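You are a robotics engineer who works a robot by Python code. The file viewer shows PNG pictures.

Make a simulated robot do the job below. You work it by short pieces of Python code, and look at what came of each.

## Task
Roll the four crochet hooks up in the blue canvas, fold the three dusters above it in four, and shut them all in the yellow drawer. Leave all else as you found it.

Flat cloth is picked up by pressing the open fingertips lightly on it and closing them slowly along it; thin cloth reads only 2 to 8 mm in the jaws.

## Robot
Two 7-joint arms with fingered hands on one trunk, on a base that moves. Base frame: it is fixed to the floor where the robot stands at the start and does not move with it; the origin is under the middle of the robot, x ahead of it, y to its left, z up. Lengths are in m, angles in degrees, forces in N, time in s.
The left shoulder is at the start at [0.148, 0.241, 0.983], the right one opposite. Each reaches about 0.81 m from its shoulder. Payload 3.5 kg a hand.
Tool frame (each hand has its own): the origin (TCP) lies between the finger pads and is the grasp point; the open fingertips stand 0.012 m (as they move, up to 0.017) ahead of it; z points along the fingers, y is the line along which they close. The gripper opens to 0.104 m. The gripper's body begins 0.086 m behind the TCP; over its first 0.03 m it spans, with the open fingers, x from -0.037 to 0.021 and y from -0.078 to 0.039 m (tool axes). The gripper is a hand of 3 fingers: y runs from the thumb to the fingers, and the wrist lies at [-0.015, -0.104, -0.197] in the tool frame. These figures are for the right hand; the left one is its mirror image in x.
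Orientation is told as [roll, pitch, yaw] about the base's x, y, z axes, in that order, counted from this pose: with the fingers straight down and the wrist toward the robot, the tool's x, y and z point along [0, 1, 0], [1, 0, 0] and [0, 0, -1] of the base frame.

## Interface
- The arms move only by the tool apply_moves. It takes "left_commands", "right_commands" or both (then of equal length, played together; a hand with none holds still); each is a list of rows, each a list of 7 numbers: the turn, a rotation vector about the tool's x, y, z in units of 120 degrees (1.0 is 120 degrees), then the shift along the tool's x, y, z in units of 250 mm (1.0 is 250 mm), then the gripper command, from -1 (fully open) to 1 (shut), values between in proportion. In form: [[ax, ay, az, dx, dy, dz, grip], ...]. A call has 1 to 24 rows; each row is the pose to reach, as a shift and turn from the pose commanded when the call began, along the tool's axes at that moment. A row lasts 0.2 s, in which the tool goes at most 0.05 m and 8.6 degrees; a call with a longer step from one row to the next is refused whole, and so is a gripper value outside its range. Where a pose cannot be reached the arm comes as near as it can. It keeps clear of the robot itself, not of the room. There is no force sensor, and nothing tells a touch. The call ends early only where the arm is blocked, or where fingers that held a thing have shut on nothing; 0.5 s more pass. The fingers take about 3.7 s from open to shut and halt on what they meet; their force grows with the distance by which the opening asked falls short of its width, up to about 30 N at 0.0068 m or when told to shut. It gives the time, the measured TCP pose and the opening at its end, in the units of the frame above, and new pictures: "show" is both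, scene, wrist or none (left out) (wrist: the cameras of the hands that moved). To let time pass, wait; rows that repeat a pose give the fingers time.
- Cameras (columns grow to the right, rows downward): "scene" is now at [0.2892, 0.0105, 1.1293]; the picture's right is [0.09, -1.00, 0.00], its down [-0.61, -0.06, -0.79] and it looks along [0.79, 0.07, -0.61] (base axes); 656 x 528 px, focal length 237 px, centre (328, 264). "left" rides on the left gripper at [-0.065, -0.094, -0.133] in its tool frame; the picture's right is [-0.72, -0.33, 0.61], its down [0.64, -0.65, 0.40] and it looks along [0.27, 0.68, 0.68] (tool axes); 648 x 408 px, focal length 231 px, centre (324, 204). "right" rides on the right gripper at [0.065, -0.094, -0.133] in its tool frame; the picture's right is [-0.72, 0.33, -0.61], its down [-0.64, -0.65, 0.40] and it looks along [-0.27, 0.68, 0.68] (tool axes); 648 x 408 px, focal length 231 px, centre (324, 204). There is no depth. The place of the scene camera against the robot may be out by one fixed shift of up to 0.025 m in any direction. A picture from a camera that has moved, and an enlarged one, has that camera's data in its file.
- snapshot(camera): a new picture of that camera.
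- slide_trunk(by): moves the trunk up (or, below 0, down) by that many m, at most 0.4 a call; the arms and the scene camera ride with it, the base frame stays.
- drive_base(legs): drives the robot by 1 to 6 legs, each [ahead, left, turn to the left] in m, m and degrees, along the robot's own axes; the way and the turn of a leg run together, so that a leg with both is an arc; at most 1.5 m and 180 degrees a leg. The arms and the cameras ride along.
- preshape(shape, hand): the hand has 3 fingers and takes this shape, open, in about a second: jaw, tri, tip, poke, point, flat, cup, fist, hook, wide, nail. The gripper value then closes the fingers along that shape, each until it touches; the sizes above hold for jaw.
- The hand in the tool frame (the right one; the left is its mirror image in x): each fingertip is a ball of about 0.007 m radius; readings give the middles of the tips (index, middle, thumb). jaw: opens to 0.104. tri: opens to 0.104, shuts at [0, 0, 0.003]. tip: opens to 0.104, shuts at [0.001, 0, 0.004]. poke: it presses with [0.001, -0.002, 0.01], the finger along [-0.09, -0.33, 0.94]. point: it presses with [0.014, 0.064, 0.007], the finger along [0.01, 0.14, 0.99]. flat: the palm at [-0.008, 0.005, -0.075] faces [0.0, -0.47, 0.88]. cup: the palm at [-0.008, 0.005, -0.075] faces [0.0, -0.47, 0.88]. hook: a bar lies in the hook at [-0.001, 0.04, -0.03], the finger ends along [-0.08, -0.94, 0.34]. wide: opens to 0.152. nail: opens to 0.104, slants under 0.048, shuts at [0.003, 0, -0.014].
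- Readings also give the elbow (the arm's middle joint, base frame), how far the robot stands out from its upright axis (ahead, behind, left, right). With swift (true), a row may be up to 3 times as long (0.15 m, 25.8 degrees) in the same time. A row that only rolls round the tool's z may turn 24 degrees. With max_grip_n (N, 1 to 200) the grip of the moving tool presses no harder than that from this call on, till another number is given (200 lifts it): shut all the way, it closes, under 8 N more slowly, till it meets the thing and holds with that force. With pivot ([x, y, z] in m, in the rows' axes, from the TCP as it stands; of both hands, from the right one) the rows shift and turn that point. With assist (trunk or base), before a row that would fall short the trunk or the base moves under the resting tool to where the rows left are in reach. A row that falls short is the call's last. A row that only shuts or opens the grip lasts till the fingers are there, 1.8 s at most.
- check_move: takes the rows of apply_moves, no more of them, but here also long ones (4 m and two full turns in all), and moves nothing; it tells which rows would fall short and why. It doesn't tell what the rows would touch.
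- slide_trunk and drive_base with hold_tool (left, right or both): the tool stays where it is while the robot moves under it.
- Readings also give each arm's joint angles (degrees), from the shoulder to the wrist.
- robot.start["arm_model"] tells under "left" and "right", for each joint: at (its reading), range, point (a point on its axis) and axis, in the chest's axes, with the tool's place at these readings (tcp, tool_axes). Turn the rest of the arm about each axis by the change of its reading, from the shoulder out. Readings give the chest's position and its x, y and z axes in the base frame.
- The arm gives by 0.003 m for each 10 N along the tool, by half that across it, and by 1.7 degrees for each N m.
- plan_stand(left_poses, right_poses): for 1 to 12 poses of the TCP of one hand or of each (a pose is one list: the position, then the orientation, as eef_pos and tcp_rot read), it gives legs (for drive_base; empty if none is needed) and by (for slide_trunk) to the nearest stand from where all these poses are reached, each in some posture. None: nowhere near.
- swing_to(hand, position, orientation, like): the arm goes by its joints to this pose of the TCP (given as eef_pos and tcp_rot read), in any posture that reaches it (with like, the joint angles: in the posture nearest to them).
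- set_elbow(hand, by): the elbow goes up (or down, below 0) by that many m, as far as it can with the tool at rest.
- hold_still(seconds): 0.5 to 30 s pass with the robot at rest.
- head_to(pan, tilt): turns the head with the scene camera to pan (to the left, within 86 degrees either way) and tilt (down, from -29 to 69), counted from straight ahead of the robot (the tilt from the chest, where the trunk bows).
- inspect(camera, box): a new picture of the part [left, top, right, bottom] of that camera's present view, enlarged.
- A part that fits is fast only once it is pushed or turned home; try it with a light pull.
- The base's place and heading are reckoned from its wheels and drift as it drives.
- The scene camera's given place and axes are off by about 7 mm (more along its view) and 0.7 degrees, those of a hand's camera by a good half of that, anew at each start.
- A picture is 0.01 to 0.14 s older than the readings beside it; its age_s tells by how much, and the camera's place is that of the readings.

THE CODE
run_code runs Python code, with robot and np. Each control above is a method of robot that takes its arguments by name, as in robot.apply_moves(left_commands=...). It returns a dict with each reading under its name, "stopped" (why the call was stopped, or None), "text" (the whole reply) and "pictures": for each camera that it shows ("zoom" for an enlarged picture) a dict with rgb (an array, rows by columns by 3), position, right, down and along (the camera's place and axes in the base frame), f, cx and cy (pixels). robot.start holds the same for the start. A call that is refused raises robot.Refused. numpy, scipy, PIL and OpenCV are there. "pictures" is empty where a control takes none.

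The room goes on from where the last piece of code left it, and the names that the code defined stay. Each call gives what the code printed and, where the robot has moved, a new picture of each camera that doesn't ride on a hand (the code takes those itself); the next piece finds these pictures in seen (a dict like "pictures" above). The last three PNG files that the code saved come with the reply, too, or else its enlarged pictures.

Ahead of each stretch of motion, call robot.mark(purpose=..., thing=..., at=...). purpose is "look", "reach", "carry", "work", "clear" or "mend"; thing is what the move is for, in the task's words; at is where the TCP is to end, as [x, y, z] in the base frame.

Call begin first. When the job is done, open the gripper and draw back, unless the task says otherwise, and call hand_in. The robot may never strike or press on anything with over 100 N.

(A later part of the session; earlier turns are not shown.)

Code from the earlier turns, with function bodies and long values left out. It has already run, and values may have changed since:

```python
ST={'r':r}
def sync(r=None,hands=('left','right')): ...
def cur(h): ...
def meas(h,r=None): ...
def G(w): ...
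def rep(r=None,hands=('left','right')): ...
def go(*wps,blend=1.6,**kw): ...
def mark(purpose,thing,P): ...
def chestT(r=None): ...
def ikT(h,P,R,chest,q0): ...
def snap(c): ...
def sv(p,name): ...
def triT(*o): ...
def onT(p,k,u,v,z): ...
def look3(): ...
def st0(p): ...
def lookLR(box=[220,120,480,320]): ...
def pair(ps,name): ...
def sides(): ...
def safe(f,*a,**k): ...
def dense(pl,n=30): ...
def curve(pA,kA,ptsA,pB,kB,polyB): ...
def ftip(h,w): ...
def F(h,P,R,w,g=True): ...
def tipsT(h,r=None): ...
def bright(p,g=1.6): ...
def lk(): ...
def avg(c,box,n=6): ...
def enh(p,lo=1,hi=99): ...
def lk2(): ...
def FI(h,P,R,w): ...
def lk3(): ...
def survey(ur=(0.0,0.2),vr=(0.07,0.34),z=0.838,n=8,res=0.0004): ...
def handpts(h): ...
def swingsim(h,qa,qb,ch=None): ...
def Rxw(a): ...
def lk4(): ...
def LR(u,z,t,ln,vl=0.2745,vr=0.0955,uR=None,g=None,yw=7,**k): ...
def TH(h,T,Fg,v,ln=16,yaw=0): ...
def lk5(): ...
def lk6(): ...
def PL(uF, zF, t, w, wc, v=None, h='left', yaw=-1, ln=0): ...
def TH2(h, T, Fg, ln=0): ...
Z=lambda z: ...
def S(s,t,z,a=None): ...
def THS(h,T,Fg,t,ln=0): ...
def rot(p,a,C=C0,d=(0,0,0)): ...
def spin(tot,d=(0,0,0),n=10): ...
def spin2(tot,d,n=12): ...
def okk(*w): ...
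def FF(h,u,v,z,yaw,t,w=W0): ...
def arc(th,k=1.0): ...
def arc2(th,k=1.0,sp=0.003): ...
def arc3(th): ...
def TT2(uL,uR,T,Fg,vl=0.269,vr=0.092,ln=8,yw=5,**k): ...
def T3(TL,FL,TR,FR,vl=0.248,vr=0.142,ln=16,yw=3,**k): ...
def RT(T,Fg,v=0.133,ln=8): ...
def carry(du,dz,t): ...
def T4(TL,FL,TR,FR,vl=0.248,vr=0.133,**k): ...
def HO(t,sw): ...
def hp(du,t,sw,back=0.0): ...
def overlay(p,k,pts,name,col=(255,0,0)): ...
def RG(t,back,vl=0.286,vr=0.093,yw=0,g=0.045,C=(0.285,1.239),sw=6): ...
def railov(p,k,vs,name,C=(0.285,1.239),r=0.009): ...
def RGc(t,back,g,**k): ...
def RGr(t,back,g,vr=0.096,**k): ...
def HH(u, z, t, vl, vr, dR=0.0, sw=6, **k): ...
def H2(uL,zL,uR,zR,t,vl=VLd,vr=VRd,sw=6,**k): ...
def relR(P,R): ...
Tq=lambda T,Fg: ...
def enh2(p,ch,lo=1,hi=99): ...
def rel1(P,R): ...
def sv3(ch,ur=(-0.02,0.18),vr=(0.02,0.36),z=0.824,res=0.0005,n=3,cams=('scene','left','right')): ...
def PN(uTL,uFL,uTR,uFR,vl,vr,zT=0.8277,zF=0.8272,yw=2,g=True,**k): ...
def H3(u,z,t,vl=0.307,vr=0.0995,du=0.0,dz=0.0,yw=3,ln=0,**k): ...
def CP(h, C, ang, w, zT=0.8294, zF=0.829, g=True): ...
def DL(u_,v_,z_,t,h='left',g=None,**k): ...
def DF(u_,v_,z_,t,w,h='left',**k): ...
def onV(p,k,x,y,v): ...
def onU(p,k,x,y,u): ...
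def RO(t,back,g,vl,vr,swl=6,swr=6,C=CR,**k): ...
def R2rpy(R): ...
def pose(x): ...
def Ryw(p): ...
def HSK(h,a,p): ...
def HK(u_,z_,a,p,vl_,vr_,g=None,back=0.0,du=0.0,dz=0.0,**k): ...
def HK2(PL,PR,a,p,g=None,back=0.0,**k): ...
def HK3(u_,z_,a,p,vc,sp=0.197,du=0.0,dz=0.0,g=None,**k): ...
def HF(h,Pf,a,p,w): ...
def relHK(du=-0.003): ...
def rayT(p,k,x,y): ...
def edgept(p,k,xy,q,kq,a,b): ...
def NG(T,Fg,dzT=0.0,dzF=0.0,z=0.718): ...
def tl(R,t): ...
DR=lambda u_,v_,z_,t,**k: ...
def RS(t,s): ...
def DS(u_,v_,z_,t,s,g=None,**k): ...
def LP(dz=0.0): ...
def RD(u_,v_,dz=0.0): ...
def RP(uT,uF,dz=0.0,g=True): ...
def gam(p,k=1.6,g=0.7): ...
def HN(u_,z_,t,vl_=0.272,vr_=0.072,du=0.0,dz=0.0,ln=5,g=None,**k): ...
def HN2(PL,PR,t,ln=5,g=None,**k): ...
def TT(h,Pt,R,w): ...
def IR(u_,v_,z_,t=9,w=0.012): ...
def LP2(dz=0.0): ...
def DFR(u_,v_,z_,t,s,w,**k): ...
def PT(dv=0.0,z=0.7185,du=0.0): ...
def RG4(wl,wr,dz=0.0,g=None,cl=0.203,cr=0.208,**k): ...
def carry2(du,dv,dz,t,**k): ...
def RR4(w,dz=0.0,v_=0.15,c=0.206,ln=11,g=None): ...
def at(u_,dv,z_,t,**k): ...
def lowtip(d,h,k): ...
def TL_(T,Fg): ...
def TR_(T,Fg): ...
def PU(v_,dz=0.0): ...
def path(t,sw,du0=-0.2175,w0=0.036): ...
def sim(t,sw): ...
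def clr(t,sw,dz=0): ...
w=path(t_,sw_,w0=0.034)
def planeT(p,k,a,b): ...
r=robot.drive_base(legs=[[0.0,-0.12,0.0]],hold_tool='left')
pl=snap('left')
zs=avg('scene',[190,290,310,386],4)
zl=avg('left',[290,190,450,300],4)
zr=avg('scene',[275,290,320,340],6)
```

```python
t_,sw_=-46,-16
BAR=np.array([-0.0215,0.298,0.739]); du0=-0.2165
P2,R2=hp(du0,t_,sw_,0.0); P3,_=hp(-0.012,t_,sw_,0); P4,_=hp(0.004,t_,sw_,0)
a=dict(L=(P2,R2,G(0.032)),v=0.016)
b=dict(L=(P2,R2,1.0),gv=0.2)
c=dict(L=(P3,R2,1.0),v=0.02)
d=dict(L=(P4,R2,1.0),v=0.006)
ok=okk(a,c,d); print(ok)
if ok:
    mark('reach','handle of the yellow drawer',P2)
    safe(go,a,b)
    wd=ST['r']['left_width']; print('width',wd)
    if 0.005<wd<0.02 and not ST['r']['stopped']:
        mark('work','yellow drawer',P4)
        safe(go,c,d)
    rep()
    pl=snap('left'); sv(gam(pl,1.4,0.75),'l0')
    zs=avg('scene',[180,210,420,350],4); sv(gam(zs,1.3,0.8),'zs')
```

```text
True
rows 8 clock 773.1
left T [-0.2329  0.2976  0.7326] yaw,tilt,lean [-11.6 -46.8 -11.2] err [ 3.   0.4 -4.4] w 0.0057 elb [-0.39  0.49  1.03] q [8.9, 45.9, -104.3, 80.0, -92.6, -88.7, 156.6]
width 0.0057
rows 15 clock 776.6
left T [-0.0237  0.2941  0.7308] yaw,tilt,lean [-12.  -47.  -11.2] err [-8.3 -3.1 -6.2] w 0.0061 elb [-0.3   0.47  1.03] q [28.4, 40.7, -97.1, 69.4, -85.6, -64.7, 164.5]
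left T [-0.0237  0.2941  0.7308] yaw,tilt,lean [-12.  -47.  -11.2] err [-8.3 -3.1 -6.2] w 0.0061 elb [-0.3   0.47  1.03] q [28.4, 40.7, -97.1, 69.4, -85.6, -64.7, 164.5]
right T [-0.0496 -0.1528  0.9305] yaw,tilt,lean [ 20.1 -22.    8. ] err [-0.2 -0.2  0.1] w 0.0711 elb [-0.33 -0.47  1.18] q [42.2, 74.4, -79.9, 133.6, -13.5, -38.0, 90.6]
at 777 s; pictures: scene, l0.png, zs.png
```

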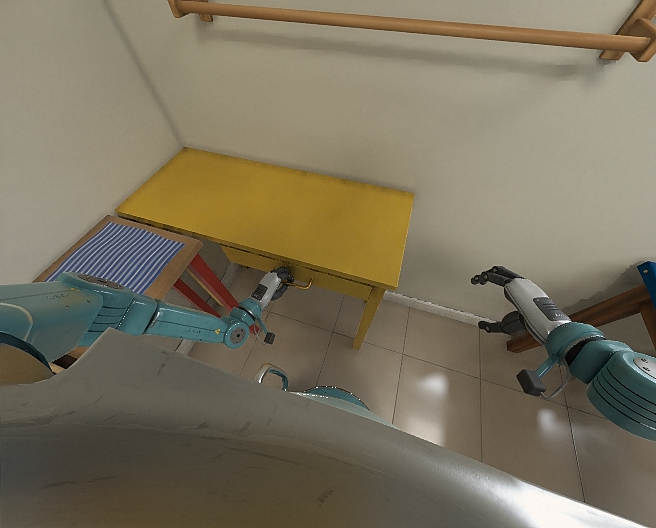

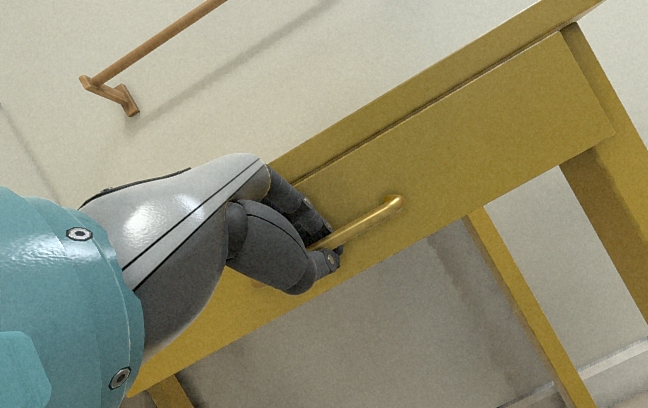

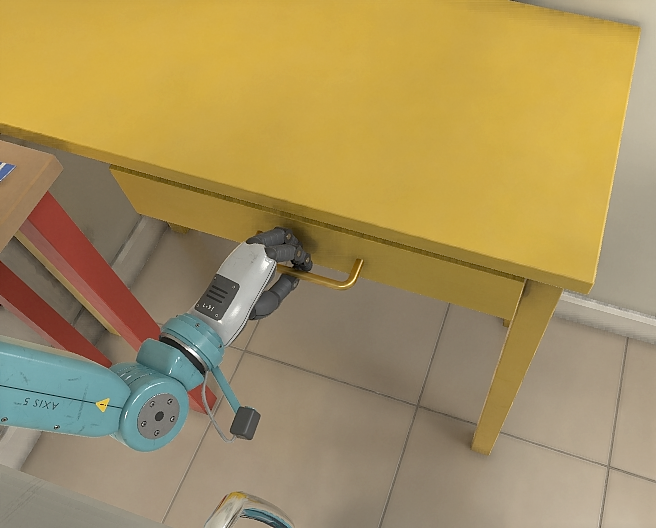

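```python
zs=avg('scene',[285,255,395,325],6); sv(gam(zs,1.6,0.7),'zs')
zl=avg('left',[300,160,440,260],6); sv(gam(zl,1.7,0.7),'zl')
zm=avg('left',[480,0,648,190],6); sv(gam(zm,1.7,0.7),'zm')
```

```text
at 777 s; pictures: zs.png, zl.png, zm.png
```

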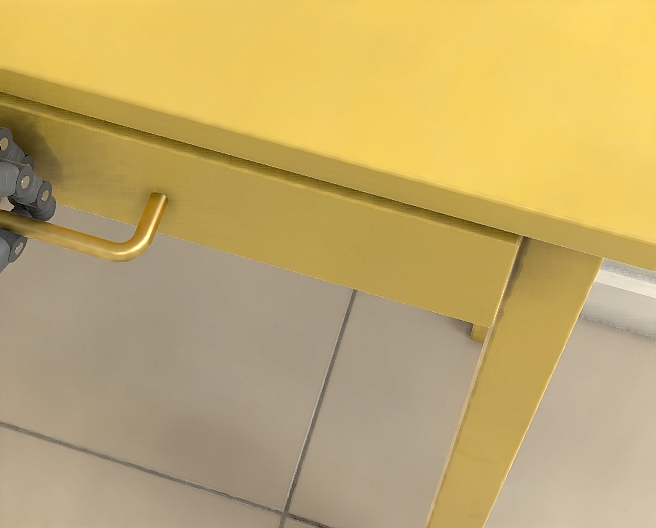

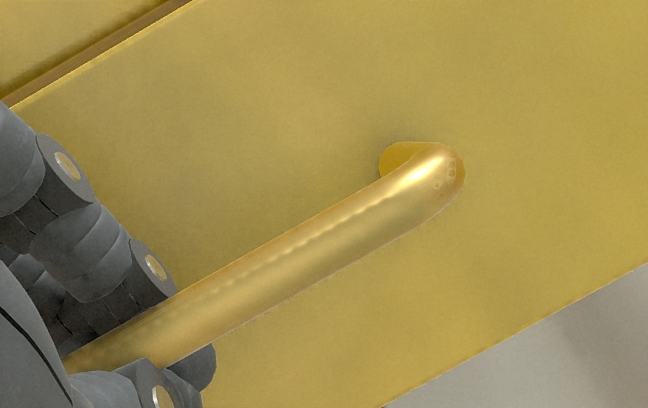

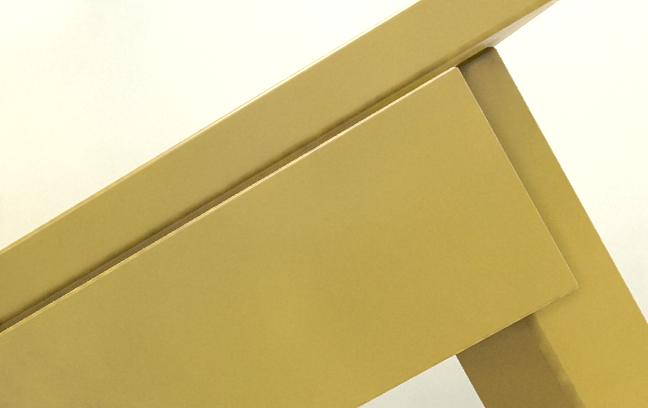

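```python
print('root',triT((zs,'scene',160,196),(zl,'left',398,161)))
print('bend',triT((zs,'scene',125,251),(zl,'left',440,171)))
print('panel top right',triT((zs,'scene',516,243),(zm,'left',457,68)))
print('panel bottom right',triT((zs,'scene',490,327),(zm,'left',578,288)))
# leg's outer front edge: planes
o1,n1=planeT(zs,'scene',(602,260),(470,527)); o2,n2=planeT(zm,'left',(496,50),(647,318))
for z in [0.79,0.72]: print('leg outer edge',np.linalg.solve(np.array([n1,n2,[0,0,1]]),[n1@o1,n2@o2,z]))
o1,n1=planeT(zs,'scene',(494,335),(436,527)); o2,n2=planeT(zm,'left',(532,316),(585,407))
for z in [0.68]: print('leg inner edge',np.linalg.solve(np.array([n1,n2,[0,0,1]]),[n1@o1,n2@o2,z]))
# table front lower edge
o1,n1=planeT(zs,'scene',(5,92),(600,257)); o2,n2=planeT(zm,'left',(2,322),(480,46))
for v in [0.3,0.06]: print('table lower edge',np.linalg.solve(np.array([n1,n2,[0,1,0]]),[n1@o1,n2@o2,v]))
o1,n1=planeT(zs,'scene',(5,107),(515,243)); o2,n2=planeT(zm,'left',(2,334),(455,68))
for v in [0.3,0.06]: print('panel top edge',np.linalg.solve(np.array([n1,n2,[0,1,0]]),[n1@o1,n2@o2,v]))
import glob,os
print(sorted(glob.glob('*.png'),key=os.path.getmtime)[:15])
print(robot.start['pictures'].keys())
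```

```text
root (array([-0.0052,  0.2329,  0.7414]), [0.0002, 0.0002])
bend (array([-0.0411,  0.2364,  0.7423]), [0.0025, 0.0025])
panel top right (array([-0.0051,  0.0561,  0.7905]), [0.0013, 0.0013])
panel bottom right (array([-0.0059,  0.056 ,  0.6989]), [0.0007, 0.0007])
leg outer edge [0.0171 0.0139 0.79  ]
leg outer edge [0.0148 0.0158 0.72  ]
leg inner edge [0.015  0.0521 0.68  ]
table lower edge [-0.0005  0.3     0.7953]
table lower edge [-0.001   0.06    0.7935]
panel top edge [-0.0056  0.3     0.7901]
panel top edge [-0.0043  0.06    0.7906]
['z1_zoom.png', 'z2_zoom.png', 'z3_zoom.png', 'L0_left.png', 'R0_right.png', 'a_zoom.png', 'b_zoom.png', 'c_zoom.png', 't0.png', 't1.png', 't2.png', 'a.png', 'b.png', 'c.png', 's0.png.png']
dict_keys(['scene', 'right', 'left'])
at 777 s; pictures: none, as the robot has not moved
```

```python
Pc,Rc=cur('left')
m0=meas('left')[0]
P5=Pc+np.array([0.020,-0.001,-0.002])
e=dict(L=(P5,Rc,1.0),v=0.005)
ok=okk(e); print(ok)
if ok:
    mark('work','yellow drawer',P5)
    safe(go,e)
    print('moved',meas('left')[0]-m0)
    zs=avg('scene',[285,255,395,325],6); sv(gam(zs,1.6,0.7),'zs')
    zl=avg('left',[300,160,440,260],6); sv(gam(zl,1.7,0.7),'zl')
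    zm=avg('left',[480,0,648,190],6); sv(gam(zm,1.7,0.7),'zm')
```

```text
True
rows 6 clock 778.3
left T [-0.0047  0.2943  0.7289] yaw,tilt,lean [-11.9 -46.9 -11.1] err [-9.3 -1.9 -6.1] w 0.0034 elb [-0.29  0.46  1.03] q [29.9, 39.0, -96.6, 65.9, -85.7, -62.6, 166.3]
moved [ 0.0191  0.0002 -0.0019]
at 778 s; pictures: scene, zs.png, zl.png, zm.png
```

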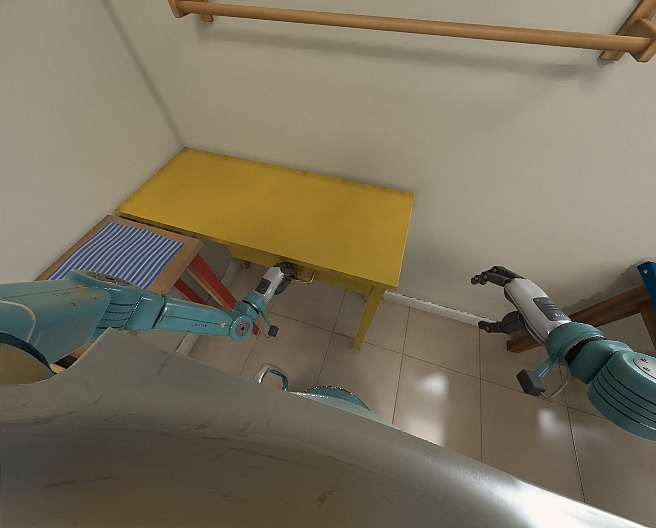

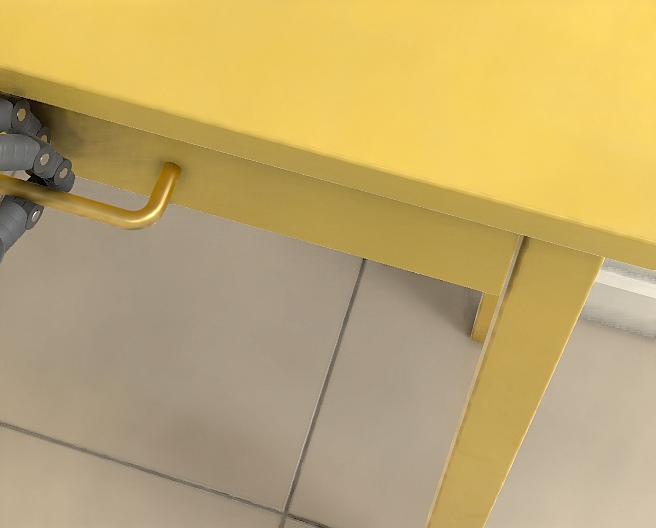

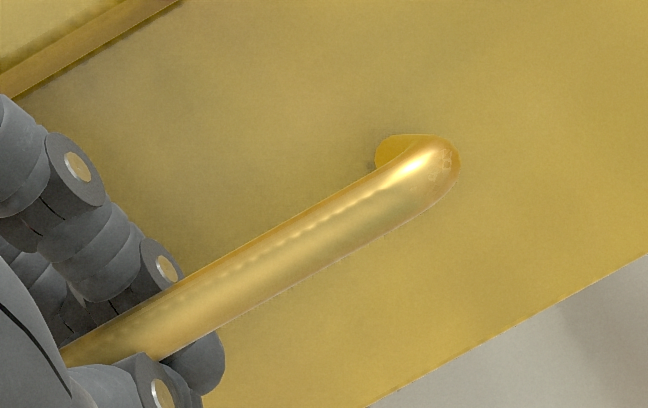

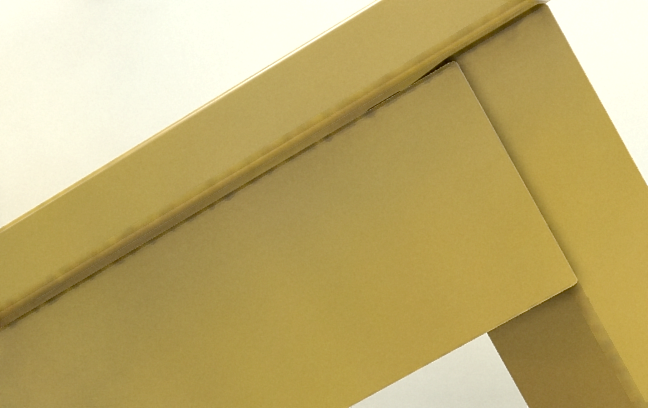

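```python
print('root',triT((zs,'scene',173,167),(zl,'left',394,154)))
print('panel bottom right',triT((zs,'scene',499,295),(zm,'left',577,282)))
o1,n1=planeT(zs,'scene',(602,260),(470,527)); o2,n2=planeT(zm,'left',(548,6),(647,183))
for z in [0.79,0.72]: print('leg outer edge',np.linalg.solve(np.array([n1,n2,[0,0,1]]),[n1@o1,n2@o2,z]))
o1,n1=planeT(zs,'scene',(494,335),(436,527)); o2,n2=planeT(zm,'left',(581,287),(646,400))
for z in [0.68]: print('leg inner edge',np.linalg.solve(np.array([n1,n2,[0,0,1]]),[n1@o1,n2@o2,z]))
s=robot.start['pictures']['scene']
from PIL import Image
Image.fromarray(s['rgb']).resize((1312,1056),Image.BICUBIC).save('start2.png')
zq=avg('left',[570,95,640,160],6); sv(gam(zq,1.7,0.7),'zq')
```

```text
root (array([0.0129, 0.2333, 0.7408]), [0.0003, 0.0003])
panel bottom right (array([0.0132, 0.0559, 0.6984]), [0.0005, 0.0005])
leg outer edge [0.0174 0.0142 0.79  ]
leg outer edge [0.0155 0.0159 0.72  ]
leg inner edge [0.0151 0.0525 0.68  ]
at 778 s; pictures: start2.png, zq.png
```

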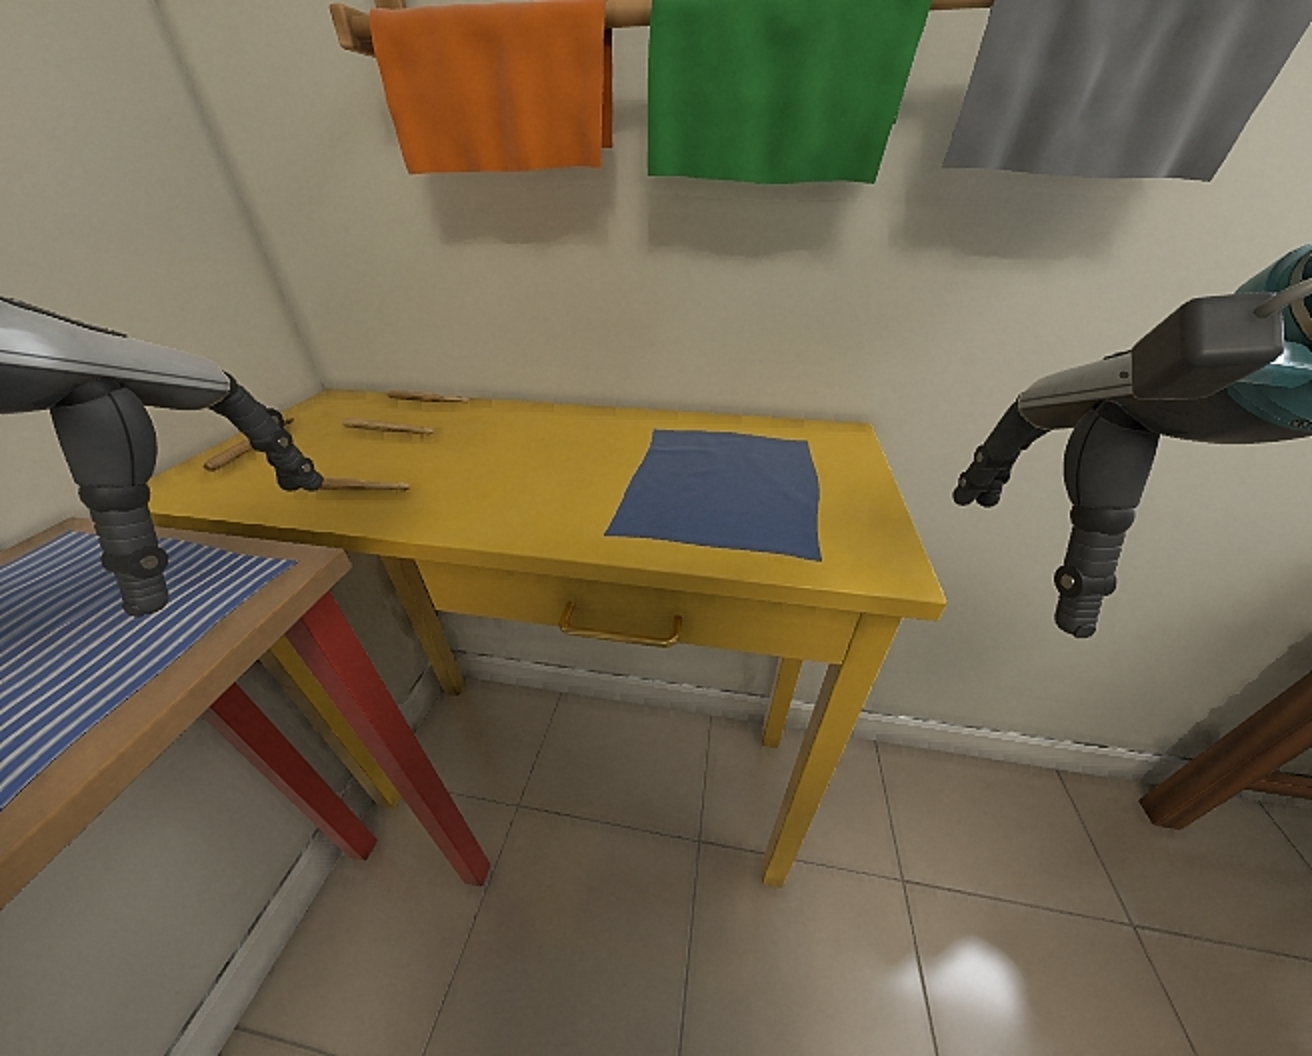

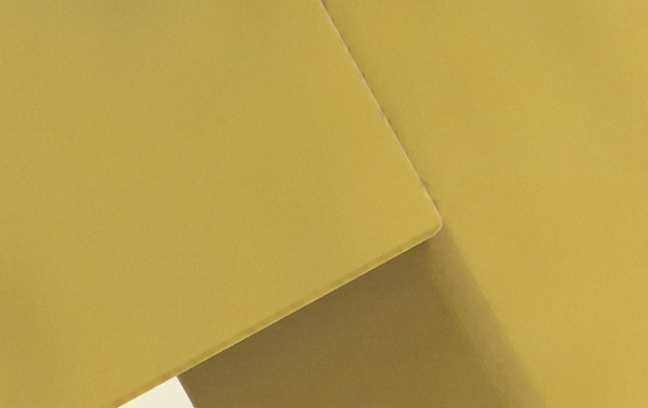

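```python
Pc,Rc=cur('left'); m0=meas('left')[0]
P6=Pc+np.array([0.005,0,0])
mark('work','yellow drawer',P6)
safe(go,dict(L=(P6,Rc,1.0),v=0.003))
print('moved',meas('left')[0]-m0)
zs2=avg('scene',[285,255,395,325],6); sv(gam(zs2,1.6,0.7),'zs')
zq=avg('left',[570,95,640,160],6); sv(gam(zq,1.7,0.7),'zq')
import cv2
def shift(a,b,box):
    x0,y0,x1,y1=box
    A=cv2.cvtColor(a['rgb'].astype(np.uint8),cv2.COLOR_RGB2GRAY).astype(np.float32); B=cv2.cvtColor(b['rgb'].astype(np.uint8),cv2.COLOR_RGB2GRAY).astype(np.float32)
    res=cv2.matchTemplate(B[y0-12:y1+12,x0-12:x1+12],A[y0:y1,x0:x1],cv2.TM_CCOEFF_NORMED)
    _,mx,_,loc=cv2.minMaxLoc(res); return loc[0]-12,loc[1]-12,round(mx,3)
print('handle px',shift(zs,zs2,(100,155,195,240)),'leg px',shift(zs,zs2,(560,235,625,330)))
```

```text
rows 4 clock 779.3
left T [-0.0029  0.2946  0.7285] yaw,tilt,lean [-12. -47. -11.] err [-12.5  -1.6  -6.5] w 0.003 elb [-0.29  0.46  1.03] q [30.0, 38.7, -96.6, 65.3, -85.8, -62.4, 166.5]
moved [ 0.0018  0.0003 -0.0004]
handle px (0, 0, 0.987) leg px (0, 0, 0.981)
at 779 s; pictures: scene, zs.png, zq.png
```

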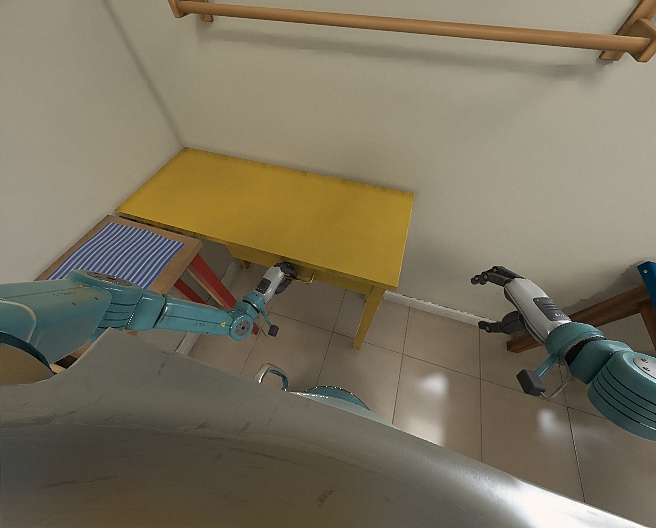

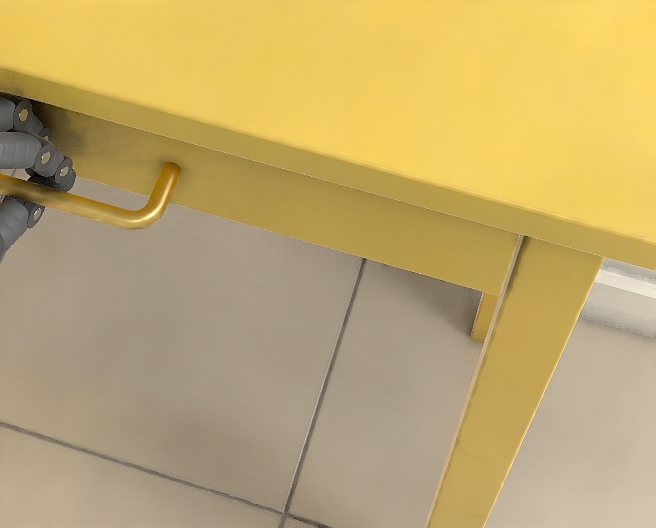

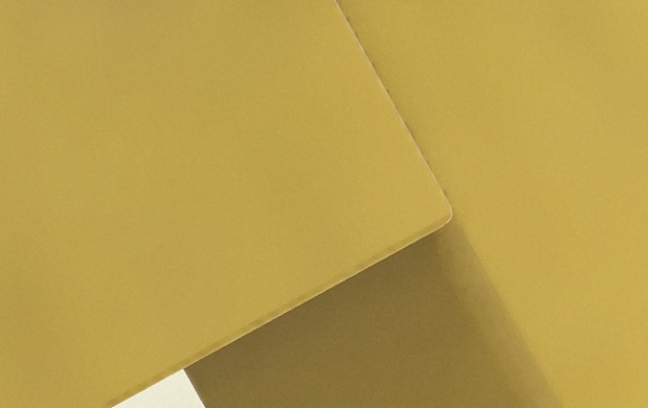

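```python
Pc,Rc=cur('left')
A=np.array([-0.008,0.296,0.733]); B=np.array([-0.015,0.296,0.733])
C=B-0.06*Rc[:,2]; D=B-0.17*Rc[:,2]
w1=dict(L=(A,Rc,G(0.014)),n=3)
w2=dict(L=(B,Rc,G(0.034)),n=4)
w3=dict(L=(B,Rc,G(0.034)),n=1)
w4=dict(L=(C,Rc,G(0.044)),v=0.018)
w5=dict(L=(D,Rc,-1.0),gv=0.2)
print(D); ok=okk(w1,w2,w3,w4,w5); print(ok)
if ok:
    mark('clear','yellow drawer',D)
    safe(go,w1,w2,w3,w4,w5)
    zs3=avg('scene',[285,255,395,325],6); sv(gam(zs3,1.6,0.7),'zs')
    print('handle px',shift(zs2,zs3,(110,155,195,240)),'leg px',shift(zs2,zs3,(560,235,625,330)))
    pl=snap('left'); sv(gam(pl,1.4,0.75),'l0')
    zt=avg('scene',[0,130,440,400],4); sv(gam(zt,1.2,0.85),'zt')
    rep()
```

```text
[-0.1326  0.3429  0.8465]
True
rows 19 clock 783.4
left T [-0.1325  0.3422  0.8469] yaw,tilt,lean [-11.8 -47.2 -11. ] err [ 0.  -0.7  0.4] w 0.0961 elb [-0.36  0.57  1.13] q [22.1, 69.0, -99.6, 109.1, -88.5, -73.3, 151.7]
handle px (-1, 1, 0.966) leg px (0, 0, 0.952)
left T [-0.1325  0.3422  0.8469] yaw,tilt,lean [-11.8 -47.2 -11. ] err [ 0.  -0.7  0.4] w 0.0961 elb [-0.36  0.57  1.13] q [22.1, 69.0, -99.6, 109.1, -88.5, -73.3, 151.7]
right T [-0.0494 -0.1529  0.9302] yaw,tilt,lean [ 20.1 -22.    8. ] err [ 0.  -0.4 -0.2] w 0.0711 elb [-0.33 -0.47  1.18] q [42.1, 74.3, -80.0, 133.6, -13.6, -38.0, 90.6]
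at 787 s; pictures: scene, zs.png, l0.png, zt.png
```

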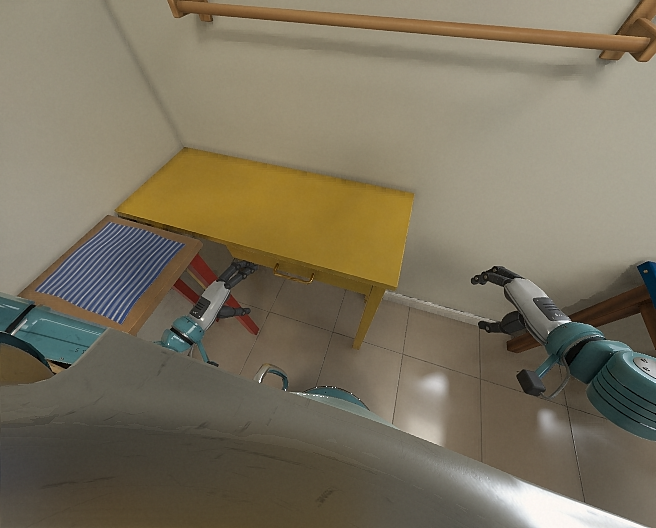

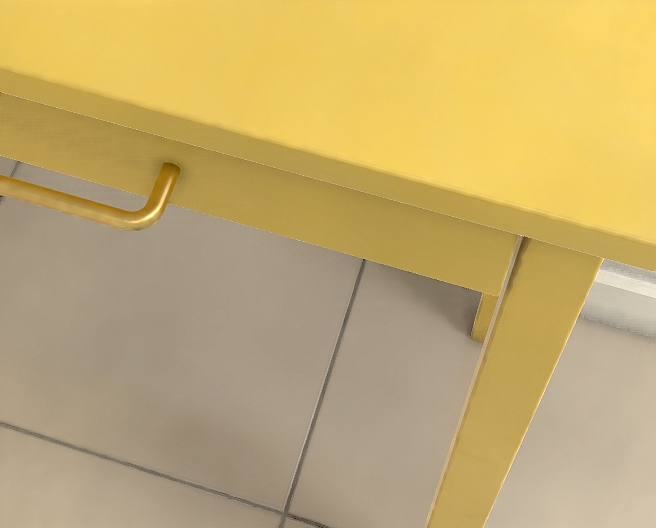

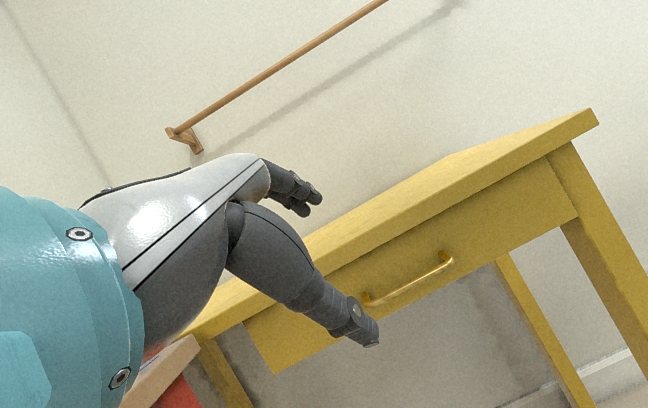

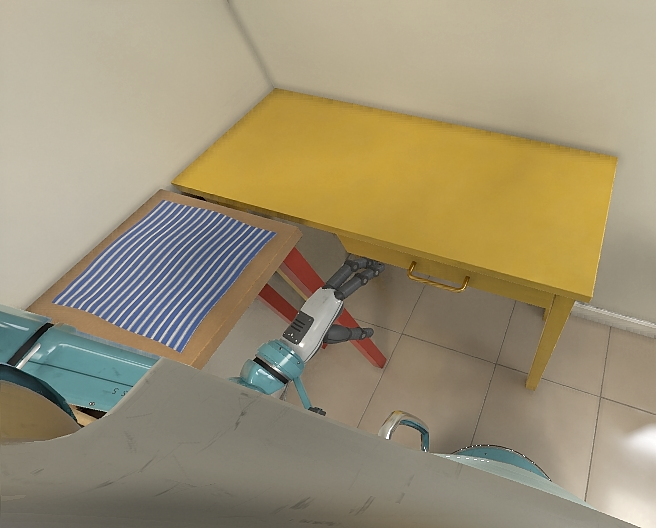

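Request:
hand_in()

```text
Handed in.
```

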